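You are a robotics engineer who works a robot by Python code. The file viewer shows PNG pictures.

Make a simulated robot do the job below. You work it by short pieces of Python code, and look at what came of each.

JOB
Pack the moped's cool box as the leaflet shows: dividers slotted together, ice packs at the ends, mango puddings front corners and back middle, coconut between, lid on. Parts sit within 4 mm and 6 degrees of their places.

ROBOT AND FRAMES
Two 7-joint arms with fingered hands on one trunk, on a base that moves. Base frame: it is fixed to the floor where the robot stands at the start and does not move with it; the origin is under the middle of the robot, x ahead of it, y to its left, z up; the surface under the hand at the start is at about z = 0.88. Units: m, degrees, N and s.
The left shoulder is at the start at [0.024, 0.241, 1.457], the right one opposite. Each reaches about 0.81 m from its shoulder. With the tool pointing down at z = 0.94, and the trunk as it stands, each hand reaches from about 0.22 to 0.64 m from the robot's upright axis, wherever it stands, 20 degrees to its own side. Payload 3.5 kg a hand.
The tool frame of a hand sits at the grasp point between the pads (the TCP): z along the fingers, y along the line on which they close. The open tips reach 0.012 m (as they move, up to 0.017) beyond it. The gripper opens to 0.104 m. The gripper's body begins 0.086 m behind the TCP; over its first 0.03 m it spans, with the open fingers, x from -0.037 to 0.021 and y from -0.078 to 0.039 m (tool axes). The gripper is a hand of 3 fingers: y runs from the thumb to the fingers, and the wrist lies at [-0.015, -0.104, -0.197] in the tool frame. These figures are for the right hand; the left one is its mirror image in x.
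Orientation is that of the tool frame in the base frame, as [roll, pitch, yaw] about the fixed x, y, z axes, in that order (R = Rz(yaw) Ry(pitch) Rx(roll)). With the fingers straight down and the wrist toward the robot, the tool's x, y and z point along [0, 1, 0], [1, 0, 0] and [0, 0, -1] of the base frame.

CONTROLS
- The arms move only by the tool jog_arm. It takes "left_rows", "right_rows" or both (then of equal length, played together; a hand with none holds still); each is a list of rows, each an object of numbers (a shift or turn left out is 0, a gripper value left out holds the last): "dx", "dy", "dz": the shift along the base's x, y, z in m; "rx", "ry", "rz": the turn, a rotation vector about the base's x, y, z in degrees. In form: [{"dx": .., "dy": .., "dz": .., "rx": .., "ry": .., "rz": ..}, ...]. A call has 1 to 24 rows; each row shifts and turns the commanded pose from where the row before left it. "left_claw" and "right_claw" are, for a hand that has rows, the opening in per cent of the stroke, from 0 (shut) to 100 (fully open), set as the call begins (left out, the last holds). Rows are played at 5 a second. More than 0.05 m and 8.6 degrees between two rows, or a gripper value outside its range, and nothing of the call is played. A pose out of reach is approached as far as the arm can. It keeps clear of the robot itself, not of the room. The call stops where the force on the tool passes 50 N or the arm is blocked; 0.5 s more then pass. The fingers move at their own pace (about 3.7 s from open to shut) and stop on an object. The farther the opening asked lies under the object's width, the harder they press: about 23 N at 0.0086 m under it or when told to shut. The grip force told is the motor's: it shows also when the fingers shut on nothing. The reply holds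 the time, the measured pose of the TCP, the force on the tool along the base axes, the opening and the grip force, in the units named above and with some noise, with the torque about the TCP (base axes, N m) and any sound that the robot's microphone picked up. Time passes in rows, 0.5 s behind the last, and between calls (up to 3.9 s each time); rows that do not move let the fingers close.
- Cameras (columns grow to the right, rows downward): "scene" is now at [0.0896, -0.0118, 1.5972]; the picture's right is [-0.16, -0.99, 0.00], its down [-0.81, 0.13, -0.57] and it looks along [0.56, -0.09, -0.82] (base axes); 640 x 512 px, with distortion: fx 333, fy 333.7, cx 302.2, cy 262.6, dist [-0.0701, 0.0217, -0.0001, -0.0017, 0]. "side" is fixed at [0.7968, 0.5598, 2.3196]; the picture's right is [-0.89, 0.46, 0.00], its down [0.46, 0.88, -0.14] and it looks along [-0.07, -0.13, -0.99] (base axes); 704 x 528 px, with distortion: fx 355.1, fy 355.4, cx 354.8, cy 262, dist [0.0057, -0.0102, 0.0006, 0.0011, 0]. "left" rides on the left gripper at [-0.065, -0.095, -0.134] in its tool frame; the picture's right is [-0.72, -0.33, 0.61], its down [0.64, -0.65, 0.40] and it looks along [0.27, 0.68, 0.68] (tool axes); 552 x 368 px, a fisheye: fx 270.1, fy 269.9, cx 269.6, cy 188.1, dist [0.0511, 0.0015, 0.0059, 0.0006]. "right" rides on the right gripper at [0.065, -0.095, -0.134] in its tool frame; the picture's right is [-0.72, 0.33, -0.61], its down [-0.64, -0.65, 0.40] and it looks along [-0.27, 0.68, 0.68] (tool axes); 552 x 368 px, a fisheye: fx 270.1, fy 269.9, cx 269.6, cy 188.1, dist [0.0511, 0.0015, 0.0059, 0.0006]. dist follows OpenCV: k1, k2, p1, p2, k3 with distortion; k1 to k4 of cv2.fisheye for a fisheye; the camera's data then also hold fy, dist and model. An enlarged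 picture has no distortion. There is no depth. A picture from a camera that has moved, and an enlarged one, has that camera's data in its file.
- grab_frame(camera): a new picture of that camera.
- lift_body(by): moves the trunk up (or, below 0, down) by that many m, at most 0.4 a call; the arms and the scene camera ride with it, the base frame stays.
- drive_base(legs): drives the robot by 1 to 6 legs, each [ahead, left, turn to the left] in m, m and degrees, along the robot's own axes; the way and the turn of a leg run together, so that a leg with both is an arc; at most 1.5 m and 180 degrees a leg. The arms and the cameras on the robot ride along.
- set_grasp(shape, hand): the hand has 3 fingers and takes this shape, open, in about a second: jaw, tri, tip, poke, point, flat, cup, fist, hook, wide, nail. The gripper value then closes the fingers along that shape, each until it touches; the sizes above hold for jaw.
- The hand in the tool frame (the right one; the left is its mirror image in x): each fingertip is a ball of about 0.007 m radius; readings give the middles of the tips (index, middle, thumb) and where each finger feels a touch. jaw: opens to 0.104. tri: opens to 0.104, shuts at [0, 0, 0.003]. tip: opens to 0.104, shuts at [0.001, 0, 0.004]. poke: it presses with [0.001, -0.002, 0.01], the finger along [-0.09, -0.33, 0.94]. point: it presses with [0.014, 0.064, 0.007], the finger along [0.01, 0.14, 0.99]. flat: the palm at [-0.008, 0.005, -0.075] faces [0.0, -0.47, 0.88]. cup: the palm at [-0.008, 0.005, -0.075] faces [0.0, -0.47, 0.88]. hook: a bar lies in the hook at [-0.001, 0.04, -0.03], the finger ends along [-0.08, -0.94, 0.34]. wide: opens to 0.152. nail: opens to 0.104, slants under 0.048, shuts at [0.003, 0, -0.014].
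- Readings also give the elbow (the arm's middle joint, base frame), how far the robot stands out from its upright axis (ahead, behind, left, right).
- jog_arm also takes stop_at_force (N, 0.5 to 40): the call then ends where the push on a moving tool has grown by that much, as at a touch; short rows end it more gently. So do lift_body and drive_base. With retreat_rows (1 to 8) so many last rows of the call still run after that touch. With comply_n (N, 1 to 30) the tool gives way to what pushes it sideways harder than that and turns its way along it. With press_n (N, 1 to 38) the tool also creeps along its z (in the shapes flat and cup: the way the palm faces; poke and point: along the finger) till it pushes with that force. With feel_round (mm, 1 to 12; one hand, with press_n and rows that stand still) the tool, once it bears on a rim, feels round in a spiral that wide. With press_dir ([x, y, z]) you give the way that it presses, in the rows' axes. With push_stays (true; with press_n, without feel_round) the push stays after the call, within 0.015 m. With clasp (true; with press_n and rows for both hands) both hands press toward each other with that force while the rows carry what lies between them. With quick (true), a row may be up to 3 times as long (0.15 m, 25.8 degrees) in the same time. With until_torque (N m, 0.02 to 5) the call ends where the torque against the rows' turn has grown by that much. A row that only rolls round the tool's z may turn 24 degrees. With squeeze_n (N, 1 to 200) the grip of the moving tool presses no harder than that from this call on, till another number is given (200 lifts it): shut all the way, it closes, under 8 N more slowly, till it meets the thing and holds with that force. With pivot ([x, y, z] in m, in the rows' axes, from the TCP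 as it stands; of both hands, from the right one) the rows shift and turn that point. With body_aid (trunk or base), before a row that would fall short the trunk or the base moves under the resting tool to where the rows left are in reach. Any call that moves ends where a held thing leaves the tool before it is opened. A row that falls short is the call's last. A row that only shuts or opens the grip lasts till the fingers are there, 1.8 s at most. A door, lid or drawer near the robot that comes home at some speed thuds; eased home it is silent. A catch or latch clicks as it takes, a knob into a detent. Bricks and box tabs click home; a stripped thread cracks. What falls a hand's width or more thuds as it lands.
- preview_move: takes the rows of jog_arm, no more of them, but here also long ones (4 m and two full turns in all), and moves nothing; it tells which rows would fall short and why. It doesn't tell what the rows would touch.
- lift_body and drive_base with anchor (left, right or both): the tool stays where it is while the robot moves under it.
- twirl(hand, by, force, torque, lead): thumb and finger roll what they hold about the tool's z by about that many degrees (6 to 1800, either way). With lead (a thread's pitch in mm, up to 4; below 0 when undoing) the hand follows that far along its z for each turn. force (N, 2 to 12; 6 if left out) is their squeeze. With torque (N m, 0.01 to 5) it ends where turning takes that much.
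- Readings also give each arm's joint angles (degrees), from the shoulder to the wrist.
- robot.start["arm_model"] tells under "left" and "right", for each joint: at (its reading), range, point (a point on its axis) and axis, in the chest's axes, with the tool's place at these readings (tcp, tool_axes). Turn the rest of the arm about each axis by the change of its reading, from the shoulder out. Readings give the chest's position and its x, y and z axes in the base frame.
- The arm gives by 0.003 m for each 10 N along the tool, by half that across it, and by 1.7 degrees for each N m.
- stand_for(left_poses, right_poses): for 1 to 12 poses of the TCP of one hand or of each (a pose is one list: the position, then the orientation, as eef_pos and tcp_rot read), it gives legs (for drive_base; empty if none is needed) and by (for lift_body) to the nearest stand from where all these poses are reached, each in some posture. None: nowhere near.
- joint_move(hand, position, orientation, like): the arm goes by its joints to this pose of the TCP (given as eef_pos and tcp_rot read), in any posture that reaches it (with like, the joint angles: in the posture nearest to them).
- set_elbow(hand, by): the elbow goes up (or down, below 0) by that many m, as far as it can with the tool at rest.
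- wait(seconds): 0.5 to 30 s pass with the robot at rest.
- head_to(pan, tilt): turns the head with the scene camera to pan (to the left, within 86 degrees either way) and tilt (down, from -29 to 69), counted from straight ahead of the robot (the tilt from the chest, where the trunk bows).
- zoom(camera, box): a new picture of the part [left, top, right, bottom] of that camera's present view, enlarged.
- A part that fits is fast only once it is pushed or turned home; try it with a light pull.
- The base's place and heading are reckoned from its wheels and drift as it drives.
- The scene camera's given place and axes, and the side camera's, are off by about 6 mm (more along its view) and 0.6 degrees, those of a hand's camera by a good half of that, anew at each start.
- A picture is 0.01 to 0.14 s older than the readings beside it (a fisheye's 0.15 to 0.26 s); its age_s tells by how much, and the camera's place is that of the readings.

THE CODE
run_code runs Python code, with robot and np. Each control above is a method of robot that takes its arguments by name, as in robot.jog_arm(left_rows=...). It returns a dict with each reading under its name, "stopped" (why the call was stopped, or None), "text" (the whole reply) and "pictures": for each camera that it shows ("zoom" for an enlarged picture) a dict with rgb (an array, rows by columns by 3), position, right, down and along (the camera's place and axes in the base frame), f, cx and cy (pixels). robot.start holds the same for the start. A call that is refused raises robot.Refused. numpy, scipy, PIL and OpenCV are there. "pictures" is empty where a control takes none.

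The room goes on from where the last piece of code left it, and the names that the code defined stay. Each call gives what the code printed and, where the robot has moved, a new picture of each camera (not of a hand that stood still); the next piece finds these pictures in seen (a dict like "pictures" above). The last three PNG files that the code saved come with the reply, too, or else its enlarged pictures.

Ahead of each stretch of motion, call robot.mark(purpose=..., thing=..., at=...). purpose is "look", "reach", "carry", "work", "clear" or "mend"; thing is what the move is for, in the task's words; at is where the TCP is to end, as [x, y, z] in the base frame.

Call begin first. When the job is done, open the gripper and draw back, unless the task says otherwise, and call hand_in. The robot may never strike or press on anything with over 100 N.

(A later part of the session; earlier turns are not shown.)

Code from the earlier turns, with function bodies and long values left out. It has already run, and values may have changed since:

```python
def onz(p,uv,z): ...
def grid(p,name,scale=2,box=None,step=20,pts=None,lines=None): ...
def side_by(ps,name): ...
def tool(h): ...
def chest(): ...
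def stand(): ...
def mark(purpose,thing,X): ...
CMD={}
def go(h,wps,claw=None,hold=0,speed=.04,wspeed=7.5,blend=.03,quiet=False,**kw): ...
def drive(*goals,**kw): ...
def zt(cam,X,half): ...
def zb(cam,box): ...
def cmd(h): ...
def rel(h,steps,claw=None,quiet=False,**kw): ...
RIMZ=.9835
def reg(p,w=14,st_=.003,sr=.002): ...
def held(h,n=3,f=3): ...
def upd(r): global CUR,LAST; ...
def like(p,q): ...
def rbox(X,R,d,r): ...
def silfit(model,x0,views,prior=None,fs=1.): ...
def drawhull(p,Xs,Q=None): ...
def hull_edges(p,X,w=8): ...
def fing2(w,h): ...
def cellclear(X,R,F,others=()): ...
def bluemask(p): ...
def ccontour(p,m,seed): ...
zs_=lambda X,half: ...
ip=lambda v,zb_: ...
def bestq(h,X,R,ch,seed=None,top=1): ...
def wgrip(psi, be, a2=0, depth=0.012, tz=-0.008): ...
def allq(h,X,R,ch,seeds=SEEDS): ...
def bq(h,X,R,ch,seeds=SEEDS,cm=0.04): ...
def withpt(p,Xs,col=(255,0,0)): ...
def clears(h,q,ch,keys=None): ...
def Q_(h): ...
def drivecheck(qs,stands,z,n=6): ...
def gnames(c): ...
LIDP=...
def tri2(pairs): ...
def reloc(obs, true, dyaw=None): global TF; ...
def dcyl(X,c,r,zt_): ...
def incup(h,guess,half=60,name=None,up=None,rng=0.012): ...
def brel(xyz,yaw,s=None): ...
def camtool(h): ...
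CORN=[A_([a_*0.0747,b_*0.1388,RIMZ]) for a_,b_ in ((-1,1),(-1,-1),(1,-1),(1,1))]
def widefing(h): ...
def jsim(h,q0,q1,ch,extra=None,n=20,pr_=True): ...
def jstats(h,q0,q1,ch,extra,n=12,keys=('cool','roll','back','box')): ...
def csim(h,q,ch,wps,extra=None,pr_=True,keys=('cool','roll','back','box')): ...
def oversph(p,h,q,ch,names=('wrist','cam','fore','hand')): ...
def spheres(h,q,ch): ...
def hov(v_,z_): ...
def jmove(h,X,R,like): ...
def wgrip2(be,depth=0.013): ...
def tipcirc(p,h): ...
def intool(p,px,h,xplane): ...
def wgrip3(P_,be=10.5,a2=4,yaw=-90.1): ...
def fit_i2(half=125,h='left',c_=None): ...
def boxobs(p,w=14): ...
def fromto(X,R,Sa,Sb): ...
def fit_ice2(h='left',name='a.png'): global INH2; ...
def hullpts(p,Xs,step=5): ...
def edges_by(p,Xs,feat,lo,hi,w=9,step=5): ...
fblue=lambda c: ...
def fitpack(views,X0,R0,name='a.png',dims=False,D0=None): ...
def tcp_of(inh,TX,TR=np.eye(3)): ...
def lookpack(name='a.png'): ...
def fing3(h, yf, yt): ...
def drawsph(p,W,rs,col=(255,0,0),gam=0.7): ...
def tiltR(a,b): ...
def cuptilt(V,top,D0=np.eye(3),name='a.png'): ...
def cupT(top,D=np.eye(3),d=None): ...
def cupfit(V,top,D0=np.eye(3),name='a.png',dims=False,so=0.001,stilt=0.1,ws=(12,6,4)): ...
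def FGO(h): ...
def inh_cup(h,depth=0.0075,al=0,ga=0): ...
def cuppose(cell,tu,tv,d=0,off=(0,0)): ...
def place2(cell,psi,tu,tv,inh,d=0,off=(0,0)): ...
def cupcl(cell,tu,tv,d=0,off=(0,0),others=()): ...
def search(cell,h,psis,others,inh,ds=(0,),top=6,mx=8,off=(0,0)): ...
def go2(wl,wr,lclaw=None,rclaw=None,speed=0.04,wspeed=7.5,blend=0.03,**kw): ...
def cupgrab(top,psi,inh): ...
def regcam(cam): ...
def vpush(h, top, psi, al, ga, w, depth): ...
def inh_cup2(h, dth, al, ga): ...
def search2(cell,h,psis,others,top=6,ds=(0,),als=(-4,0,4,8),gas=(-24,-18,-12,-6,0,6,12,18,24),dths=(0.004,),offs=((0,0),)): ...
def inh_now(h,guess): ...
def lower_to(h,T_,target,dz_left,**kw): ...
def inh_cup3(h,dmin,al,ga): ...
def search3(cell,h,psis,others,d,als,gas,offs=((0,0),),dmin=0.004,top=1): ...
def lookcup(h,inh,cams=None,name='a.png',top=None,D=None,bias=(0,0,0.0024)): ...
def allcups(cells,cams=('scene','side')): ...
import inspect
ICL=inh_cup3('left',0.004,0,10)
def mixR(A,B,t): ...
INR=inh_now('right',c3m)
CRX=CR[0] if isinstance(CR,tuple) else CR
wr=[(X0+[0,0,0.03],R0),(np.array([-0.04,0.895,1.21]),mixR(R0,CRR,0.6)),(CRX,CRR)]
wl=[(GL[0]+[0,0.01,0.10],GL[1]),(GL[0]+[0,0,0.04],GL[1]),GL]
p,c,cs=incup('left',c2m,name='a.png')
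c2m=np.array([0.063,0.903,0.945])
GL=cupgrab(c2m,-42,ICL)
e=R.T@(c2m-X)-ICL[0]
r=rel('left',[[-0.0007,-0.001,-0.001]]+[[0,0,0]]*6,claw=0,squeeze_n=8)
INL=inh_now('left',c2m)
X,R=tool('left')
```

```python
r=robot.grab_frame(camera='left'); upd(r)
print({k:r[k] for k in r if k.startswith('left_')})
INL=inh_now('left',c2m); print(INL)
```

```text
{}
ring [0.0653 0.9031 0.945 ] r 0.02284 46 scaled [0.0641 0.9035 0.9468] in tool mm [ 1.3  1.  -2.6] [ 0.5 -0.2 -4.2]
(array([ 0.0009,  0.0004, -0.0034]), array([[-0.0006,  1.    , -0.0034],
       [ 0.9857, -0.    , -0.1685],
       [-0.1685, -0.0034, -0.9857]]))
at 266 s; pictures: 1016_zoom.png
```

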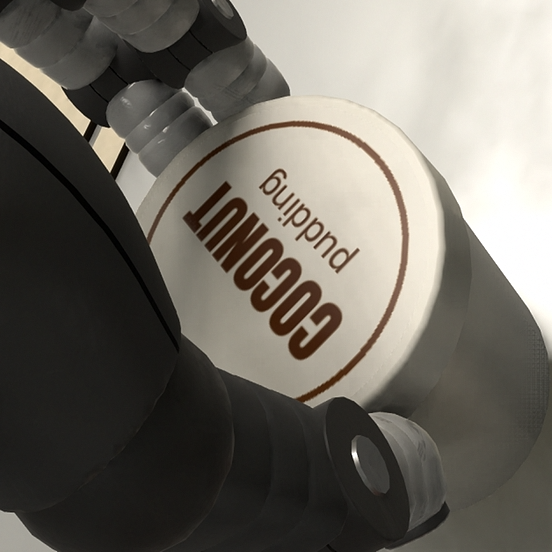

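```python
r=robot.wait(seconds=0.5); upd(r)
print({k:r[k] for k in r if k.startswith('left_')})
X0,R0=tool('left')
CLX=brel([0.42,0.13,1.26],0)[0]
wl=[(X0+[0,0,0.03],R0),(np.array([0.058,0.97,1.10]),R0),(CLX,R0)]
qL,_=csim('left',Q_('left'),chest(),wl)
print(drivecheck({'left':qL,'right':Q_('right')},[stand()[:3],[-0.335,0.11,8]],stand()[3],12))
```

```text
{'left_eef_pos': [0.5871, 0.7891, 0.9428], 'left_tcp_rot': [-179.8, 9.7, 43.2], 'left_force': [-0.3, 0.2, 1.4], 'left_mean force': [0.01, 0.33, 0.45], 'left_wrist_torque': [-0.04, -0.07, 0.02], 'left_grip_width': 0.0487, 'left_finger_force': 8.7, 'left_shape': 'wide', 'left_fingertips': [[-0.0058, 0.0293, 0.0032], [0.0105, 0.0297, 0.0043], [0.0002, -0.0349, 0.0031]], 'left_touch': [[-0.0045, 0.0249, 0.0042], [0.0089, 0.0246, 0.0043], [0.0005, -0.0294, 0.0023]], 'left_joint angles': [44.4, 4.2, -78.6, 53.5, 32.9, -32.6, 38.5], 'left_elbow': [0.454, 1.1309, 1.2575]}
[0.063 0.903 0.973] [ 46   7 -78  62  32 -39  41] e 0.000 {} (9,)
[0.062 0.919 1.005] [ 47  13 -77  74  32 -45  43] e 0.000 {} (9,)
[0.061 0.936 1.036] [ 48  18 -76  83  33 -50  44] e 0.000 {} (9,)
[0.059 0.953 1.068] [ 50  23 -74  91  35 -54  45] e 0.000 {} (9,)
[0.058 0.97  1.1  ] [ 52  27 -73  98  38 -58  46] e 0.000 {} (9,)
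[0.057 0.993 1.132] [ 54  32 -71 105  41 -62  46] e 0.000 {} (9,)
[0.056 1.015 1.164] [ 56  37 -69 111  46 -65  46] e 0.000 {} (9,)
[0.054 1.038 1.196] [ 58  41 -66 116  51 -67  46] e 0.000 {} (9,)
[0.053 1.061 1.228] [ 61  46 -64 120  56 -70  45] e 0.000 {} (9,)
[0.052 1.083 1.26 ] [ 63  50 -61 123  62 -72  43] e 0.000 {} (9,)
[ 0.109 -0.956 22.739] end [-0.335  0.11   8.   ] umax -0.335 {'left': (0.164, 'hand', 'cool'), 'right': (0.11, 'elbow', 'rwall')}
None
at 266 s; pictures: scene, left, side
```

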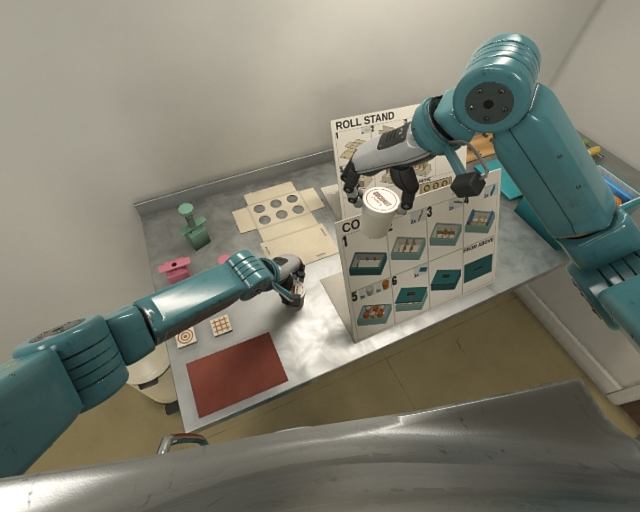

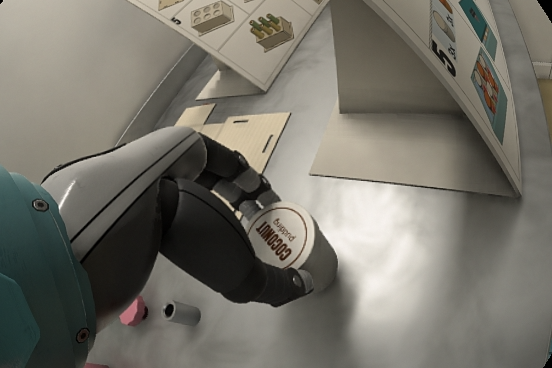

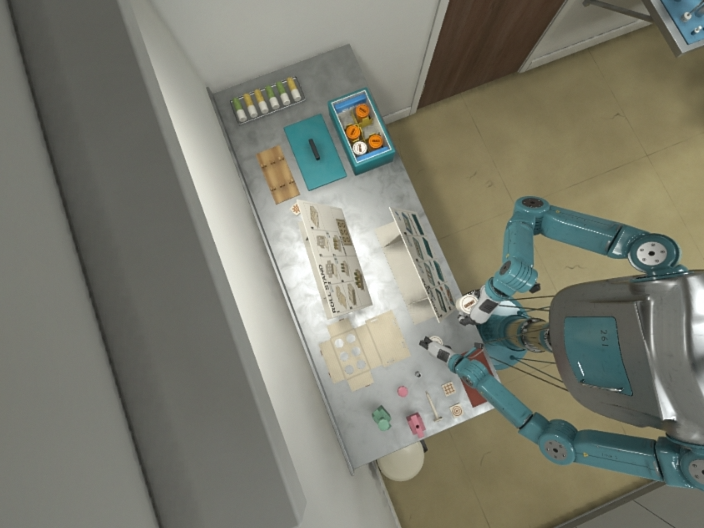

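```python
INL=inh_now('left',c2m); print(INL[0])
mark('carry','coconut pudding',CLX)
go('left',[(wl[0][0],wl[0][1],0.016),wl[1],wl[2]])
print(LAST['left_touch'],LAST['right_touch'])
ok=all(t is not None for t in LAST['left_touch']+LAST['right_touch'])
if ok:
    A2=[-0.335,0.11,8]
    mark('carry','coconut puddings',brel([0.42,-0.17,1.26],0,A2)[0])
    drive(A2)
    print(stand(),LAST['left_touch'],LAST['right_touch'])
```

```text
ring [0.0663 0.9022 0.945 ] r 0.02279 45 scaled [0.0652 0.9025 0.9465] in tool mm [ 1.2  2.4 -2.5] [ 0.6  1.4 -3.8]
[ 0.0009  0.0019 -0.0031]
left tcp [0.0522 1.0835 1.259 ] rot [ -9.7   0.2 -42.1] F [ 0.7 -0.1 -1.2] T [ 0.   -0.01  0.06] w 0.0486 7.8 q [ 65.  50. -62. 123.  62. -71.  44.] (0.309, 'hand', 'cool') t 269.1
   stopped: None {'left_touch': [[-0.0053, 0.0252, 0.0048], [0.0086, 0.0249, 0.0046], [-0.0003, -0.03, 0.0033]], 'right_touch': [[0.0041, 0.0246, 0.0036], [-0.0085, 0.0252, 0.0042], [0.0005, -0.0303, 0.0022]], "left joints allow a turn about the tool's z of": [200.0, -130.0]}
[[-0.0053, 0.0252, 0.0048], [0.0086, 0.0249, 0.0046], [-0.0003, -0.03, 0.0033]] [[0.0041, 0.0246, 0.0036], [-0.0085, 0.0252, 0.0042], [0.0005, -0.0303, 0.0022]]
drive [[0.109, -0.956, 22.739]] None [-0.3387  0.1218  7.2611  1.4694] {'left_touch': [[-0.0036, 0.0256, 0.004], [0.0088, 0.0255, 0.0041], [-0.0005, -0.0299, 0.0025]], 'right_touch': [[0.0039, 0.025, 0.0037], [-0.0092, 0.025, 0.0035], [-0.0002, -0.0297, 0.0027]]}
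[-0.3387  0.1218  7.2611  1.4694] [[-0.0036, 0.0256, 0.004], [0.0088, 0.0255, 0.0041], [-0.0005, -0.0299, 0.0025]] [[0.0039, 0.025, 0.0037], [-0.0092, 0.025, 0.0035], [-0.0002, -0.0297, 0.0027]]
at 275 s; pictures: scene, right, left, side, 1020_zoom.png
```

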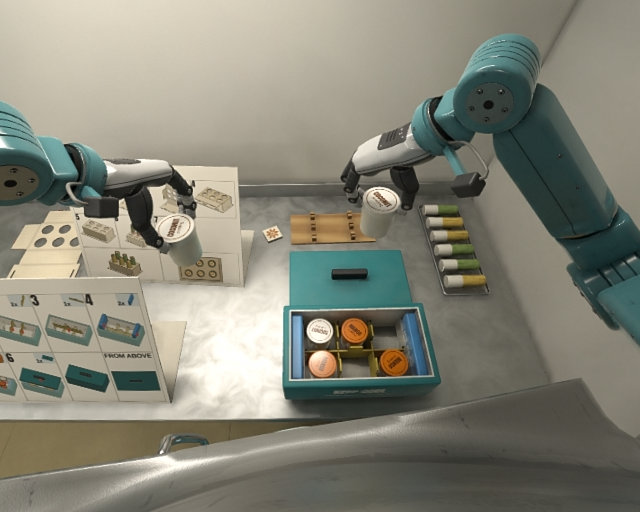

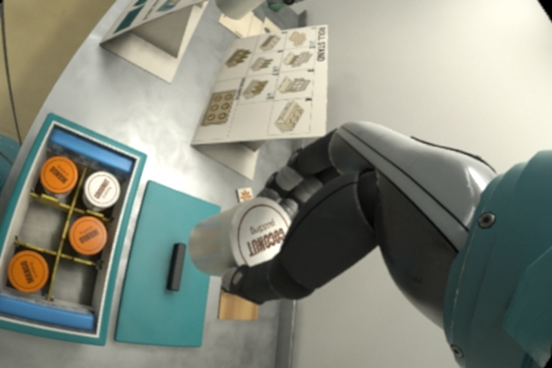

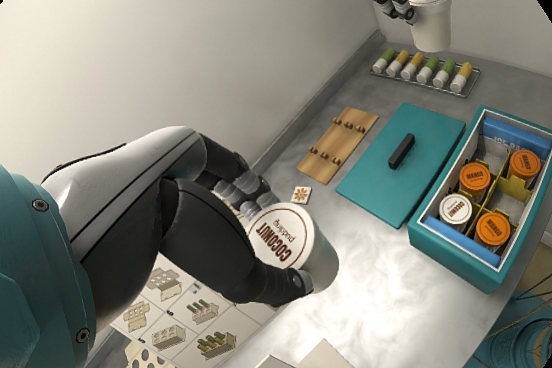

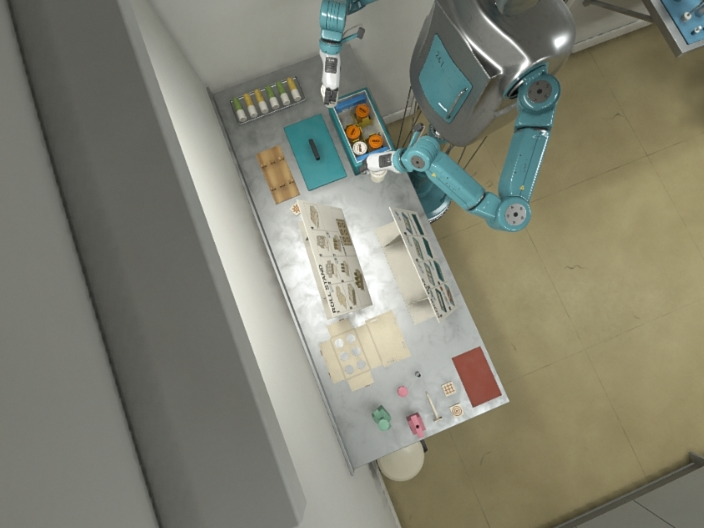

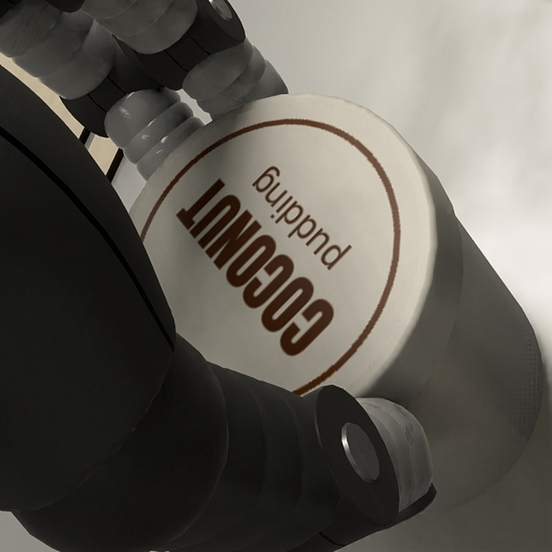

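```python
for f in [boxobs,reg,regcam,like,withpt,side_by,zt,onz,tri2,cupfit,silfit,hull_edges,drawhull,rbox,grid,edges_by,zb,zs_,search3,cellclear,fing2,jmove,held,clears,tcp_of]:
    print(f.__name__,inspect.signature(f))
p=zt('scene',[0,0,.98],100)
im=withpt(p,list(CORN))
print(type(im))
side_by([im],'a.png')
```

```text
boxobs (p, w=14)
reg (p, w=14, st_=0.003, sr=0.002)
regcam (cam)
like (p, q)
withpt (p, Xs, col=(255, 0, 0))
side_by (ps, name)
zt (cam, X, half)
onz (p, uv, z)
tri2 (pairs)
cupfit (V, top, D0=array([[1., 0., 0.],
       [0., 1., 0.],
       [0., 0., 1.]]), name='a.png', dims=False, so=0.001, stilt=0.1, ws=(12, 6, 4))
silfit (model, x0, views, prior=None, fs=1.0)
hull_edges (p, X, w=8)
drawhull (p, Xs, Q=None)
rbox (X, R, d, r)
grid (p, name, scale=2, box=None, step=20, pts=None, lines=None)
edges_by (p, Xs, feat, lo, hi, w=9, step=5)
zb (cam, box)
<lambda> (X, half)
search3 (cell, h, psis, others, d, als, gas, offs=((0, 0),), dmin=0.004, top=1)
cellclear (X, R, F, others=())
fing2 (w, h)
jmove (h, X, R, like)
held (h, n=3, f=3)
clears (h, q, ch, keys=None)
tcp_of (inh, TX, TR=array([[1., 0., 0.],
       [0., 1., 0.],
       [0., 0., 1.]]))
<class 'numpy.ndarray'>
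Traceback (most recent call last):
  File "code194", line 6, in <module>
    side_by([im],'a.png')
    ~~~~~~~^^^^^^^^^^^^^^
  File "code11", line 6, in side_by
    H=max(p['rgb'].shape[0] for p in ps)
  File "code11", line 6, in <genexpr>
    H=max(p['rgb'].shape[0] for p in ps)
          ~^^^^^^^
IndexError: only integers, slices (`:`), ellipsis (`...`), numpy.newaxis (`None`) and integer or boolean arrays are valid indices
at 275 s; pictures: 1025_zoom.png
```

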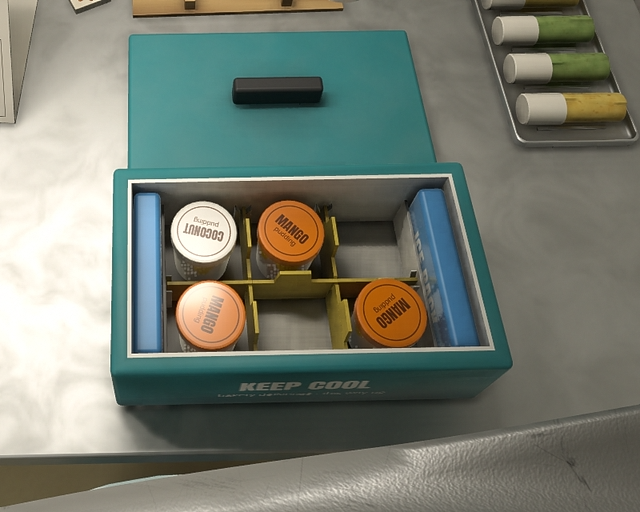

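```python
print(CORN)
px={'BL':(129,180),'BR':(451,175),'FR':(495,349),'FL':(127,358)}
o={k:onz(p,v,RIMZ) for k,v in px.items()}; print(o)
tr=[min(CORN,key=lambda c:np.linalg.norm(c-x)) for x in o.values()]
reloc(list(o.values()),tr)
p=zt('scene',[0,0,.98],100)
ob=boxobs(p,8); print(ob)
reloc(ob,CORN)
for cam in ['left','right']:
    q=zt(cam,[0,0,.98],130)
    try: print(cam,(np.array(boxobs(q,14))-np.array(CORN))*1000)
    except Exception as e: print(cam,e)
```

```text
[array([-0.0747,  0.1388,  0.9835]), array([-0.0747, -0.1388,  0.9835]), array([ 0.0747, -0.1388,  0.9835]), array([0.0747, 0.1388, 0.9835])]
{'BL': array([0.0666, 0.152 , 0.9835]), 'BR': array([ 0.064 , -0.1242,  0.9835]), 'FR': array([-0.0826, -0.1241,  0.9835]), 'FL': array([-0.082 ,  0.1541,  0.9835])}
TF [ 0.449  -0.1051 -4.7611  0.    ] -> [ 0.4417 -0.09   -5.106   0.    ] res mm [[-0.5, -0.7], [-1.3, 0.7], [1.4, -0.3], [0.4, 0.4]] stand [-0.3308  0.1054  7.606   1.4694]
reg scene 160 shift mm [-4.2 -2.6 -1.6] rot [ 0.16 -0.33  0.05] rms px 0.02
[array([-0.074 ,  0.1395,  0.9835]), array([-0.074 , -0.1386,  0.9835]), array([ 0.0753, -0.1384,  0.9835]), array([0.0751, 0.1393, 0.9835])]
TF [ 0.4417 -0.09   -5.106   0.    ] -> [ 0.4424 -0.0896 -5.0963  0.    ] res mm [[0.2, 0.3], [0.0, -0.3], [-0.1, -0.1], [-0.2, 0.1]] stand [-0.3314  0.105   7.5963  1.4694]
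reg left 160 shift mm [-1.3 -1.9  2.1] rot [ 0.39 -0.07  0.  ] rms px 0.02
left [[ 0.8489 -0.6089  0.    ]
 [ 0.6712 -1.8122  0.    ]
 [ 0.9211 -1.6415  0.    ]
 [ 0.4325 -0.556   0.    ]]
reg right 160 shift mm [0.3 1.4 0.9] rot [-0.08  0.13  0.02] rms px 0.22
right [[ 0.9003 -1.2159  0.    ]
 [ 0.872  -0.5681  0.    ]
 [ 0.4999 -0.6952  0.    ]
 [ 0.6638 -1.1098  0.    ]]
at 275 s; pictures: 1027_zoom.png, 1029_zoom.png, 1031_zoom.png
```

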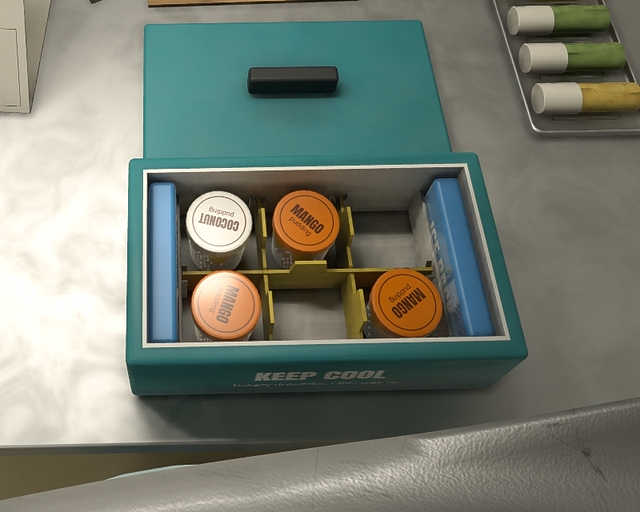

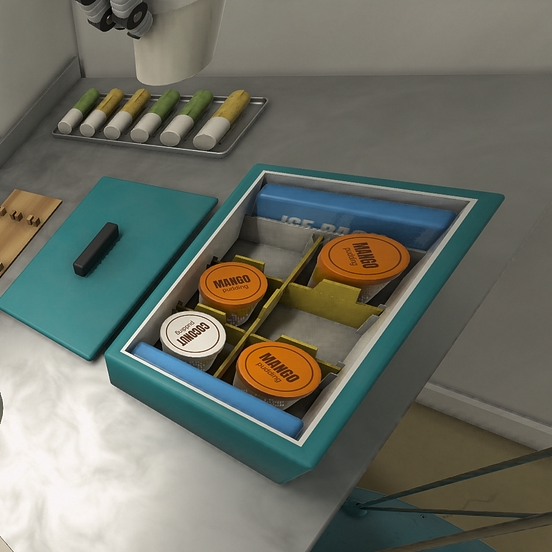

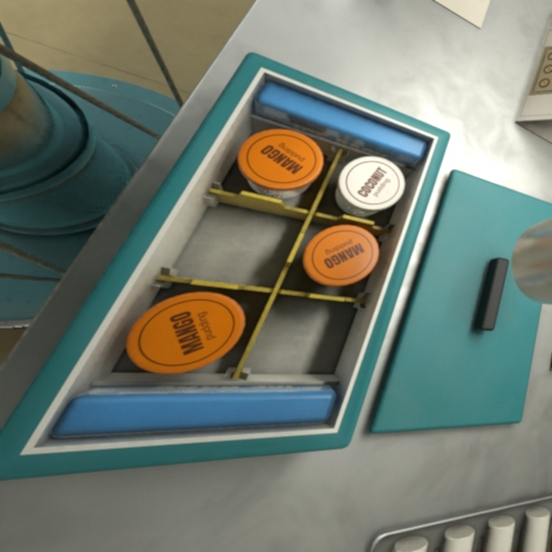

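```python
reloc([c+np.array([0.0006,-0.0008,0]) for c in CORN],CORN,0)
for cam in ['scene','left','right']:
    q=regcam(cam)
    LIDP[cam+'3']=like(zt(cam,[0.21,0,0.91],75),q)
    LIDP[cam+'3h']=like(zt(cam,[0.21,0,0.915],35),q)
PR=place2('BR',138,0,0,INR,0,(-0.001,0)); print(PR)
X0,R0=tool('right'); print(X0)
wr=[(np.array([0.05,-0.06,1.12]),PR[1]),(PR[0]+[0,0,0.095],PR[1]),(PR[0],PR[1])]
print(csim('right',Q_('right'),chest(),wr,None,True,('cool','roll','back','box','rwall')))
```

```text
TF [ 0.4424 -0.0896 -5.0963  0.    ] -> [ 0.4429 -0.0905 -5.0963  0.    ] res mm [[0.0, 0.0], [0.0, 0.0], [0.0, 0.0], [0.0, 0.0]] stand [-0.332   0.1058  7.5963  1.4694]
reg scene 160 shift mm [-3.  -3.3 -1.6] rot [ 0.18 -0.32  0.08] rms px 0.03
reg left 160 shift mm [-0.6 -5.  -1.3] rot [ 0.36 -0.03 -0.04] rms px 0.23
reg right 160 shift mm [0.4 0.3 0.6] rot [-0.05  0.06  0.02] rms px 0.21
(array([ 0.0318, -0.0755,  0.9561]), array([[-0.6488, -0.739 ,  0.1812],
       [-0.745 ,  0.6654,  0.0462],
       [-0.1547, -0.105 , -0.9824]]))
[ 0.1077 -0.0055  1.2602]
[ 0.102 -0.012  1.246] [ 42  39 -30 120  64 -93 -15] e 0.000 {} (9,)
[ 0.096 -0.018  1.231] [ 39  40 -30 119  68 -91 -24] e 0.000 {} (9,)
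[ 0.089 -0.023  1.217] [ 37  42 -30 117  71 -89 -33] e 0.000 {'rwall': (0.077, 'elbow')} (9,)
[ 0.083 -0.029  1.202] [ 36  43 -30 116  75 -88 -43] e 0.000 {'rwall': (0.072, 'elbow')} (9,)
[ 0.077 -0.035  1.187] [ 34  44 -31 114  78 -88 -52] e 0.000 {'rwall': (0.069, 'elbow')} (9,)
[ 0.071 -0.04   1.172] [ 33  44 -32 111  81 -89 -62] e 0.000 {'rwall': (0.067, 'elbow')} (9,)
[ 0.065 -0.046  1.157] [ 33  44 -33 109  83 -90 -71] e 0.000 {'rwall': (0.067, 'elbow')} (9,)
[ 0.059 -0.052  1.142] [ 32  44 -34 107  84 -92 -80] e 0.000 {'rwall': (0.067, 'elbow')} (9,)
[ 0.053 -0.057  1.127] [ 32  44 -36 105  85 -94 -88] e 0.000 {'rwall': (0.069, 'elbow')} (9,)
[ 0.05 -0.06  1.12] [ 32  44 -37 103  85 -95 -92] e 0.000 {'rwall': (0.07, 'elbow')} (9,)
[ 0.041 -0.068  1.086] [ 28  45 -38 102  83 -91 -96] e 0.000 {'rwall': (0.066, 'elbow')} (9,)
[ 0.032 -0.075  1.051] [  24   45  -39  100   81  -87 -100] e 0.000 {'rwall': (0.064, 'elbow')} (9,)
[ 0.032 -0.075  1.013] [  23   43  -40   94   79  -84 -105] e 0.000 {'rwall': (0.074, 'elbow')} (9,)
[ 0.032 -0.075  0.975] [  22   40  -42   87   77  -81 -110] e 0.000 {'box': (0.044, 'hand')} (9,)
[ 0.032 -0.075  0.956] [  22   38  -43   83   76  -79 -113] e 0.000 {'box': (0.025, 'hand')} (9,)
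(array([  21.6043,   38.0926,  -42.6192,   82.7498,   75.8139,  -78.9062, -112.9798]), 0.025)
at 275 s; pictures: 1045_zoom.png, 1047_zoom.png, 1049_zoom.png
```

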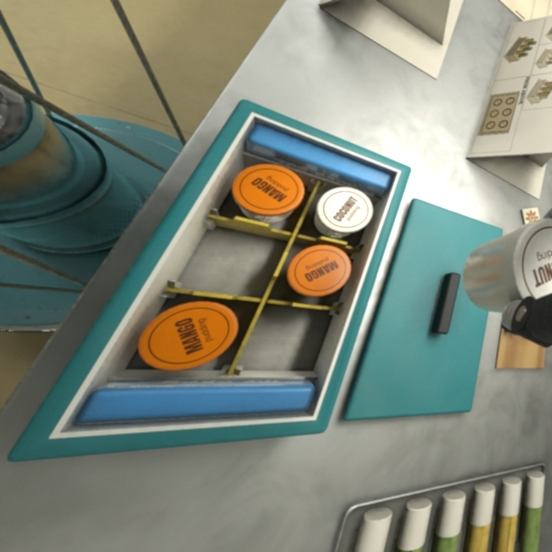

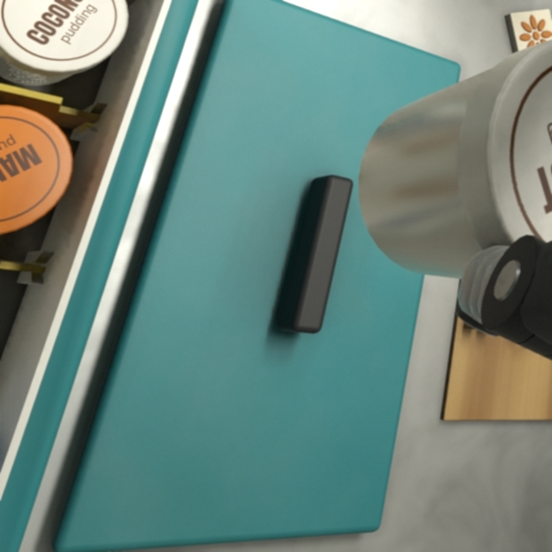

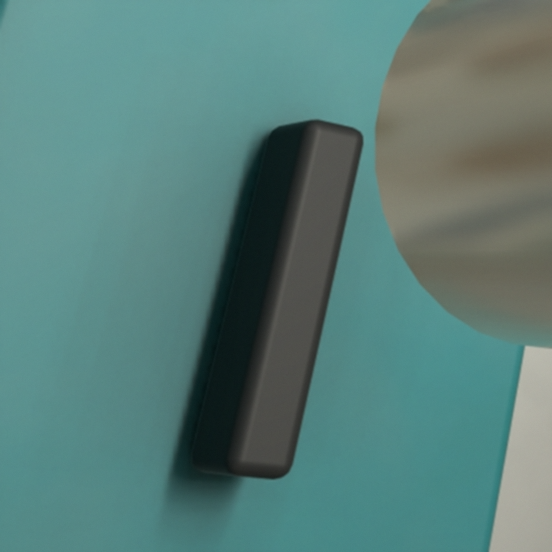

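```python
mark('carry','coconut pudding',PR[0])
go('right',[(np.array([0.045,-0.065,1.10]),mixR(R0,PR[1],0.92)),(PR[0]+[0,0,0.095],PR[1])])
T_,D_,V=lookcup('right',INR); print(T_,D_[:,2])
```

```text
right tcp [ 0.0319 -0.0748  1.0499] rot [ -8.9   5.9 137.9] F [ 0.1  0.2 -1.1] T [ 0.03 -0.01 -0.01] w 0.0482 8.1 q [  25.   46.  -40.  100.   82.  -86. -100.] (0.062, 'elbow', 'rwall') t 277.4
   stopped: None {'left_touch': [[-0.0036, 0.0253, 0.004], [0.0095, 0.0257, 0.0038], [-0.0005, -0.0303, 0.0034]], 'right_touch': [[0.0044, 0.025, 0.0039], [-0.0092, 0.025, 0.0035], [-0.0011, -0.0298, 0.0026]], "right joints allow a turn about the tool's z of": [140.0, -170.0]}
reg right 81 shift mm [2.4 0.7 4.6] rot [-0.03  0.02 -0.19] rms px 0.04
  right [ 1.3  0.5 -0. ] r 0.02299 41 scaled [ 1.4 -2.2  2.9]
reg scene 146 shift mm [-3.  -2.3 -1.7] rot [ 0.11 -0.32  0.03] rms px 0.01
  scene [ 0.3 -2.8 -0. ] r 0.02282 19 scaled [-4.  -0.   8.4]
  side [ 0.9 -3.2 -0. ] r 0.02254 72 scaled [ 1.6 -1.3  3.2]
expected [ 0.0355 -0.0725  1.0577] seen [ 0.0369 -0.0742  1.0601] diff mm [ 1.4 -1.7  2.3] tilt [ 0.1 -0.1] bottom [ 0.0368 -0.0742  0.9941]
[ 0.0369 -0.0742  1.0601] [ 0.0013 -0.0011  1.    ]
at 277 s; pictures: scene, right, side, a.png
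```

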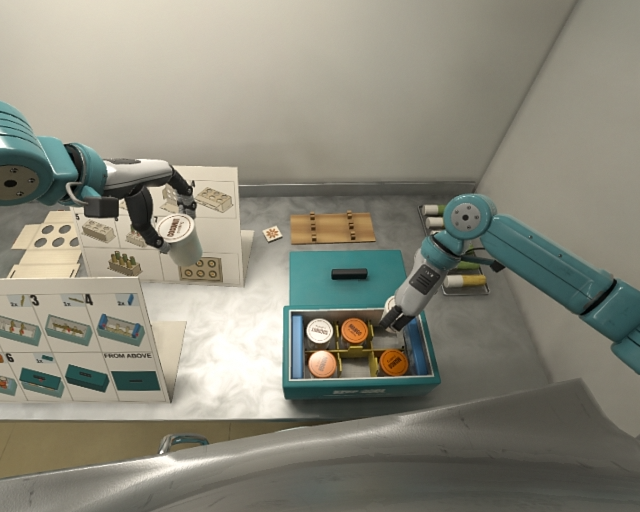

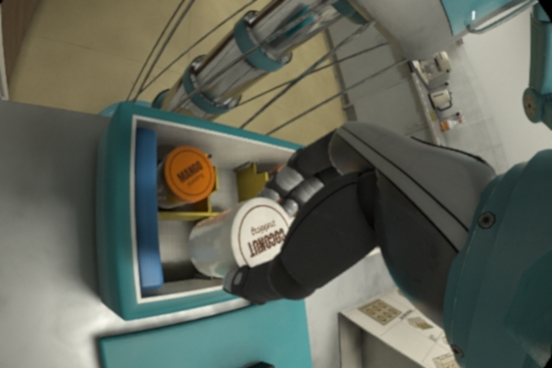

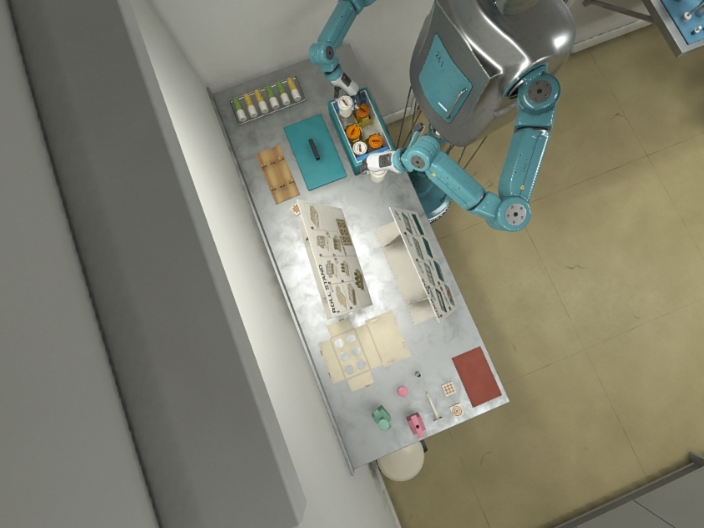

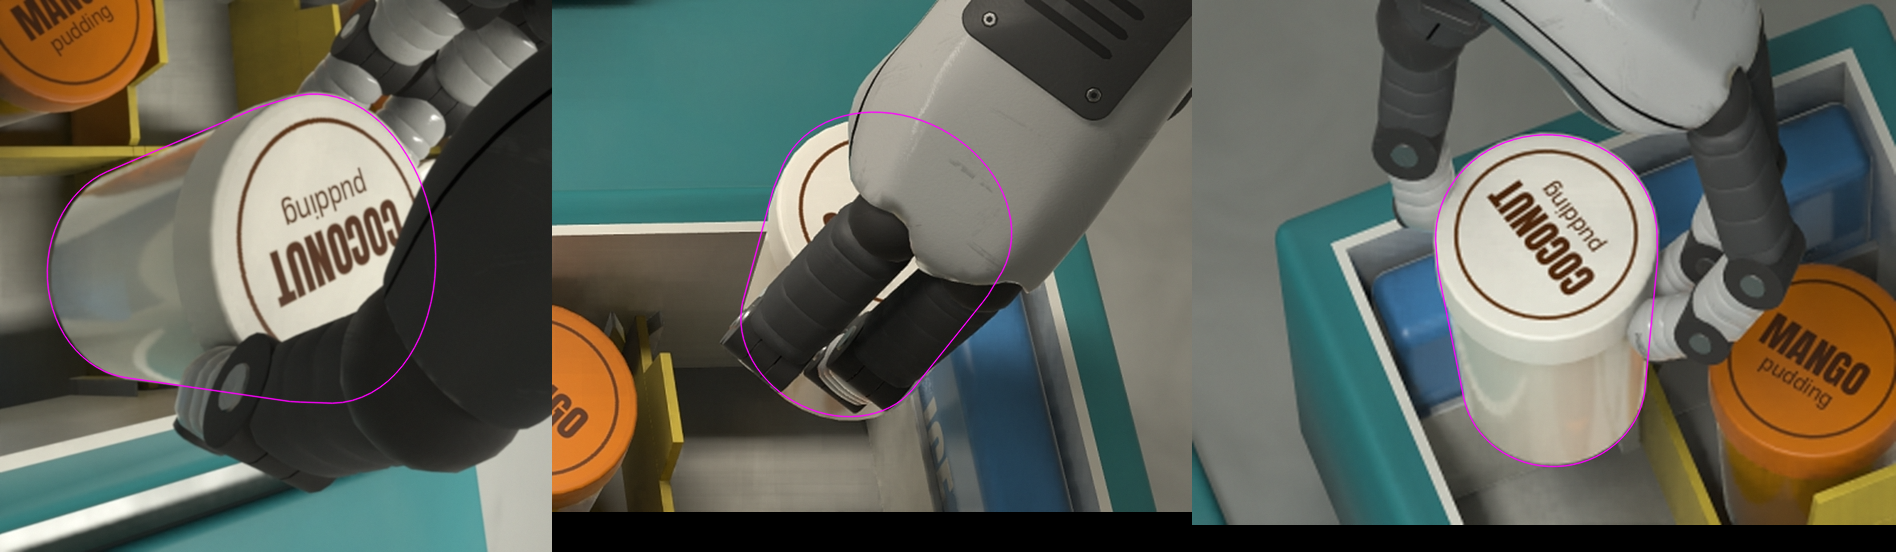

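```python
TG=np.array([0.0356,-0.0727,0.9615])
lower_to('right',T_,TG,0.034)
T_,D_,V=lookcup('right',INR); print(T_,D_[:,2])
```

```text
right tcp [ 0.0317 -0.074   0.9865] rot [ -8.9   5.8 137.8] F [ 0.6 -0.2 -1.4] T [0.01 0.01 0.02] w 0.0487 8.1 q [  22.   41.  -42.   89.   78.  -81. -108.] (0.054, 'hand', 'box') t 278.8
   stopped: None {'left_touch': [[-0.0042, 0.0245, 0.0036], [0.0092, 0.0255, 0.0045], [0.0004, -0.0302, 0.0032]], 'right_touch': [[0.0032, 0.0247, 0.0038], [-0.0096, 0.0252, 0.0032], [0.0, -0.0306, 0.0018]], "right joints allow a turn about the tool's z of": [130.0, -160.0]}
reg right 88 shift mm [1.3 0.8 2.8] rot [-0.17  0.12 -0.01] rms px 0.05
  right [-0.1 -1.1 -0. ] r 0.02278 39 scaled [-0.1 -2.7  1.7]
reg scene 147 shift mm [-3.1 -2.6 -1.6] rot [ 0.15 -0.33  0.04] rms px 0.02
  scene [-0.2 -2.3 -0. ] r 0.02225 18 scaled [ 2.8 -4.2 -6.4]
  side [ 0.1 -2.9 -0. ] r 0.02250 72 scaled [ 0.4 -2.1  1.3]
expected [ 0.0354 -0.0717  0.9943] seen [ 0.0355 -0.0739  0.9954] diff mm [ 0.1 -2.2  1.1] tilt [ 0.1 -0.1] bottom [ 0.0353 -0.0737  0.9294]
[ 0.0355 -0.0739  0.9954] [ 0.0026 -0.0023  1.    ]
at 279 s; pictures: scene, right, side, a.png
```

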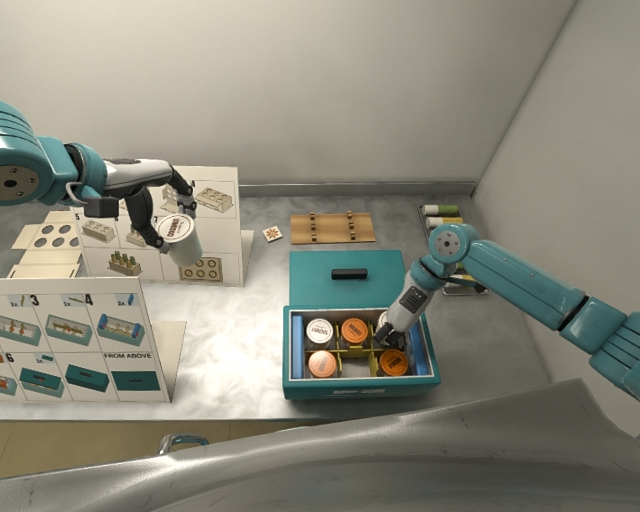

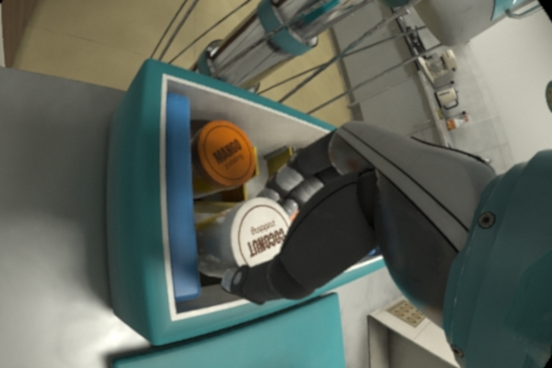

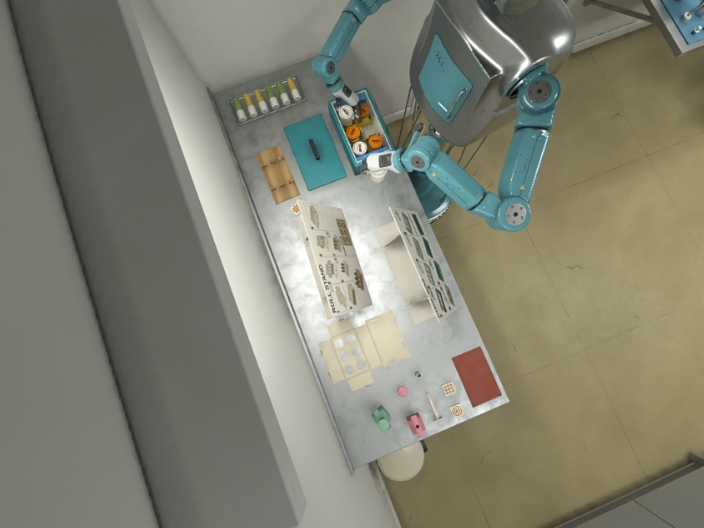

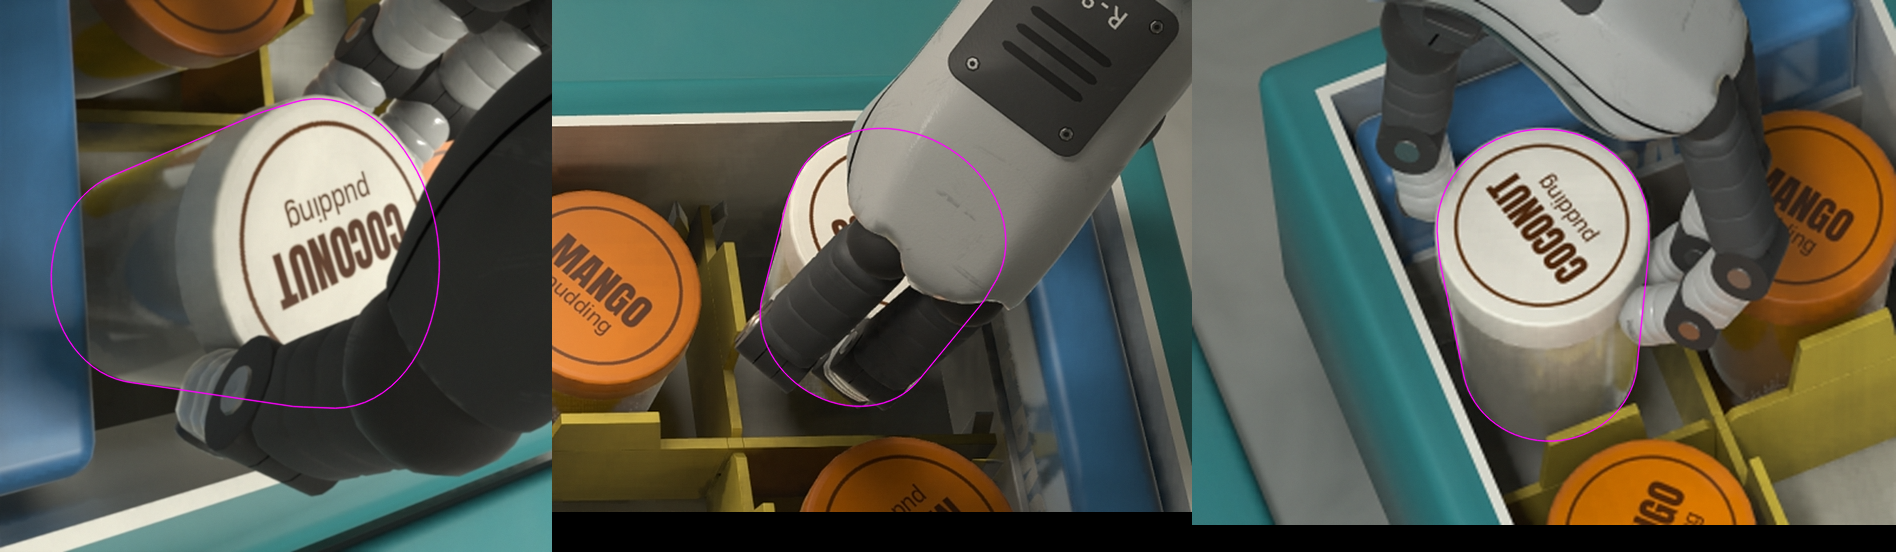

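```python
lower_to('right',T_,TG,0.0,step=0.005,still=2,stop_at_force=2.5)
T_,D_,V=lookcup('right',INR); print(T_,D_[:,2])
```

```text
right tcp [ 0.031  -0.0729  0.9539] rot [ -9.    5.9 137.9] F [0.4 0.4 1. ] T [ 0.02 -0.02  0.01] w 0.0487 8.0 q [  22.   38.  -44.   83.   76.  -78. -113.] (0.022, 'hand', 'box') t 281.1
   stopped: stopped in row 9 (right hand): the force on the tool changed by as much as was asked; the commanded pose now lies on the row's line, as far along as the tool got {'left_mean force': [-0.82, 0.07, -0.91], 'left_touch': [[-0.004, 0.0249, 0.0038], [0.0089, 0.0253, 0.0037], [0.0011, -0.0297, 0.0029]], 'right_mean force': [-0.06, -0.14, 0.6], 'right_touch': [[0.004, 0.0257, 0.0035], [-0.0088, 0.0252, 0.0045], [0.0001, -0.0293, 0.002]], "right joints allow a turn about the tool's z of": [130.0, -160.0], 'stopped in row 9 (right hand)': "the force on the tool changed by as much as was asked; the commanded pose now lies on the row's line, as far along as the tool got"}
reg right 81 shift mm [1.8 0.9 2.6] rot [-0.17  0.08  0.13] rms px 0.04
  right [ 0.2 -2.2 -0. ] r 0.02237 39 scaled [ 0.2 -1.6 -0.6]
reg scene 148 shift mm [-2.6 -2.9 -1.4] rot [ 0.16 -0.3   0.04] rms px 0.03
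  scene [-0.4 -2.9 -0. ] r 0.02301 21 scaled [-7.   1.4 15.1]
  side [ 0.4 -2.4 -0. ] r 0.02253 72 scaled [ 1.  -0.9  2.7]
expected [ 0.0346 -0.0707  0.9617] seen [ 0.0347 -0.0732  0.9617] diff mm [ 0.1 -2.5 -0.1] tilt [ 0.  -0.1] bottom [ 0.0347 -0.0731  0.8957]
[ 0.0347 -0.0732  0.9617] [ 0.0001 -0.0024  1.    ]
at 281 s; pictures: scene, right, side, a.png
```

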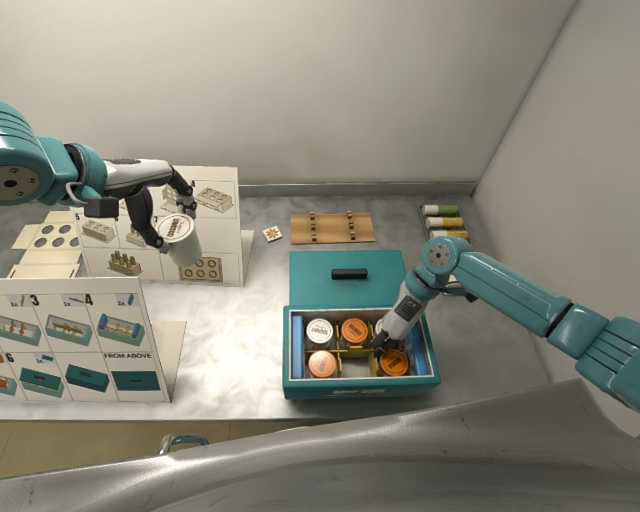

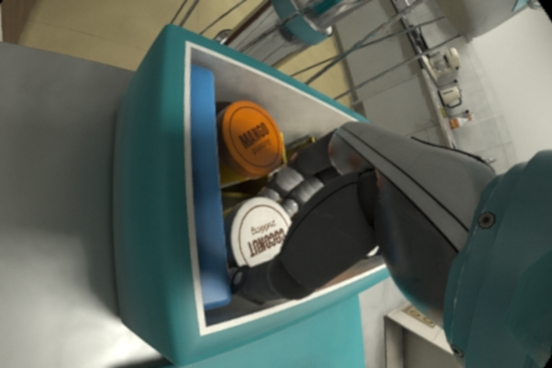

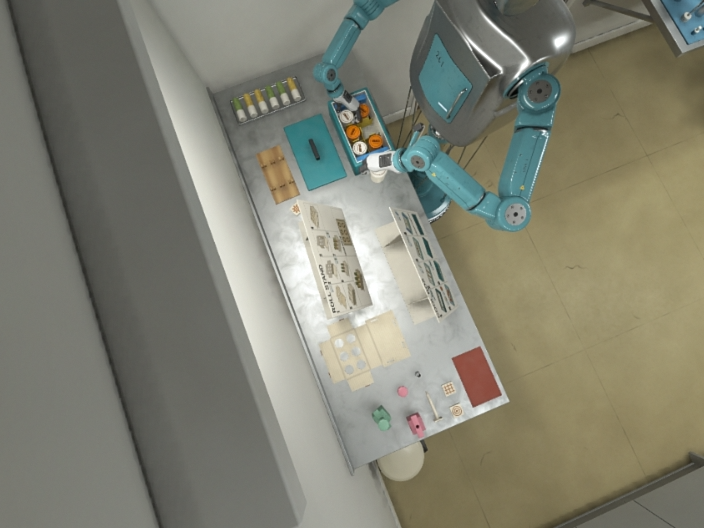

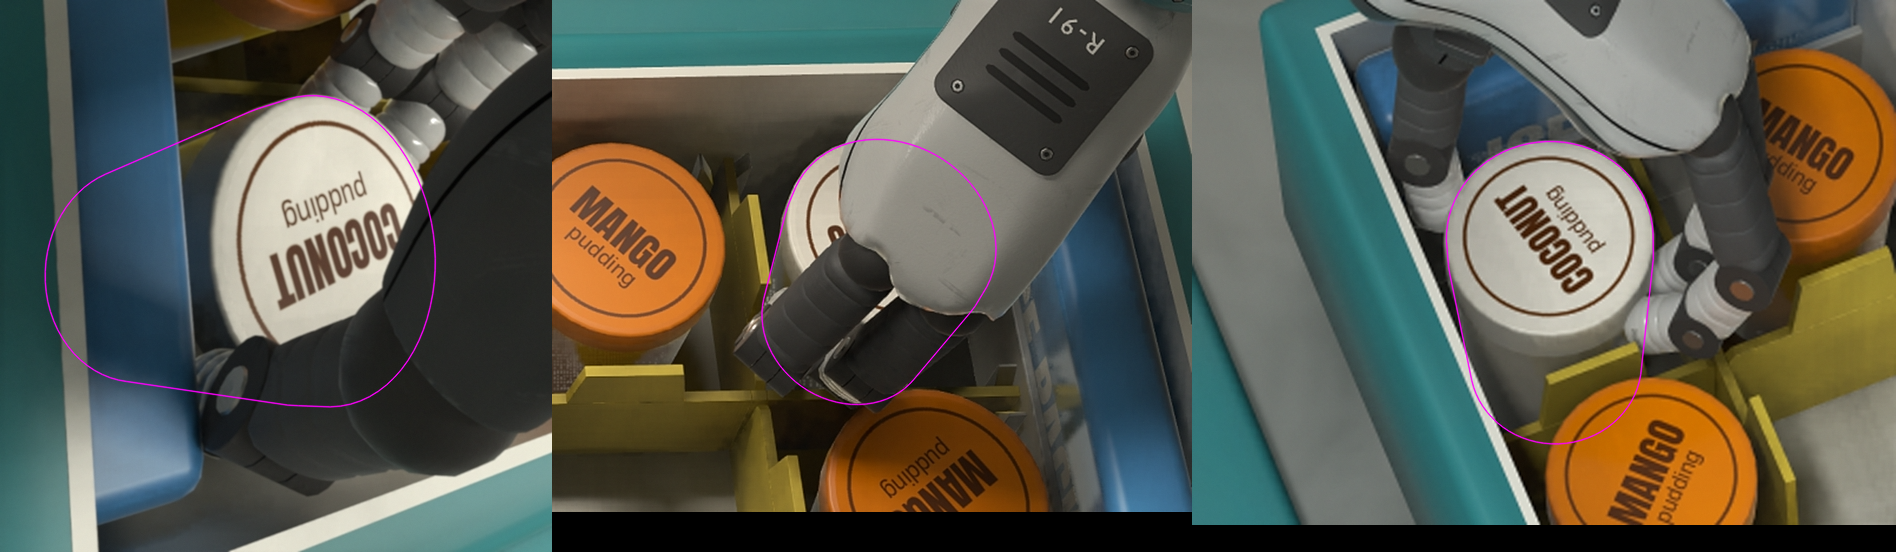

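```python
X,R=tool('right')
mark('clear','coconut pudding',X+[0,0,0.05])
r=rel('right',[[0,0,0]]*4,claw=57)
print(r['right_fingertips'],r.get('right_touch'))
```

```text
right tcp [ 0.0311 -0.0728  0.9539] rot [ -9.    5.8 137.9] F [1.2 0.4 0.3] T [-0.03  0.04  0.01] w 0.0602 0.0 q [  22.   38.  -44.   83.   76.  -78. -113.] (0.022, 'hand', 'box') t 282.9
   stopped: None {'left_mean force': [0.16, -0.11, -1.14], 'left_touch': [[-0.0038, 0.0251, 0.004], [0.0093, 0.026, 0.0035], [0.0003, -0.0305, 0.0031]], 'right_mean force': [-0.01, -0.01, 0.26], "right joints allow a turn about the tool's z of": [130.0, -160.0]}
[[0.0061, 0.0373, 0.0034], [-0.0108, 0.0367, 0.0043], [-0.0005, -0.0383, 0.0028]] None
at 283 s; pictures: scene, right, side
```

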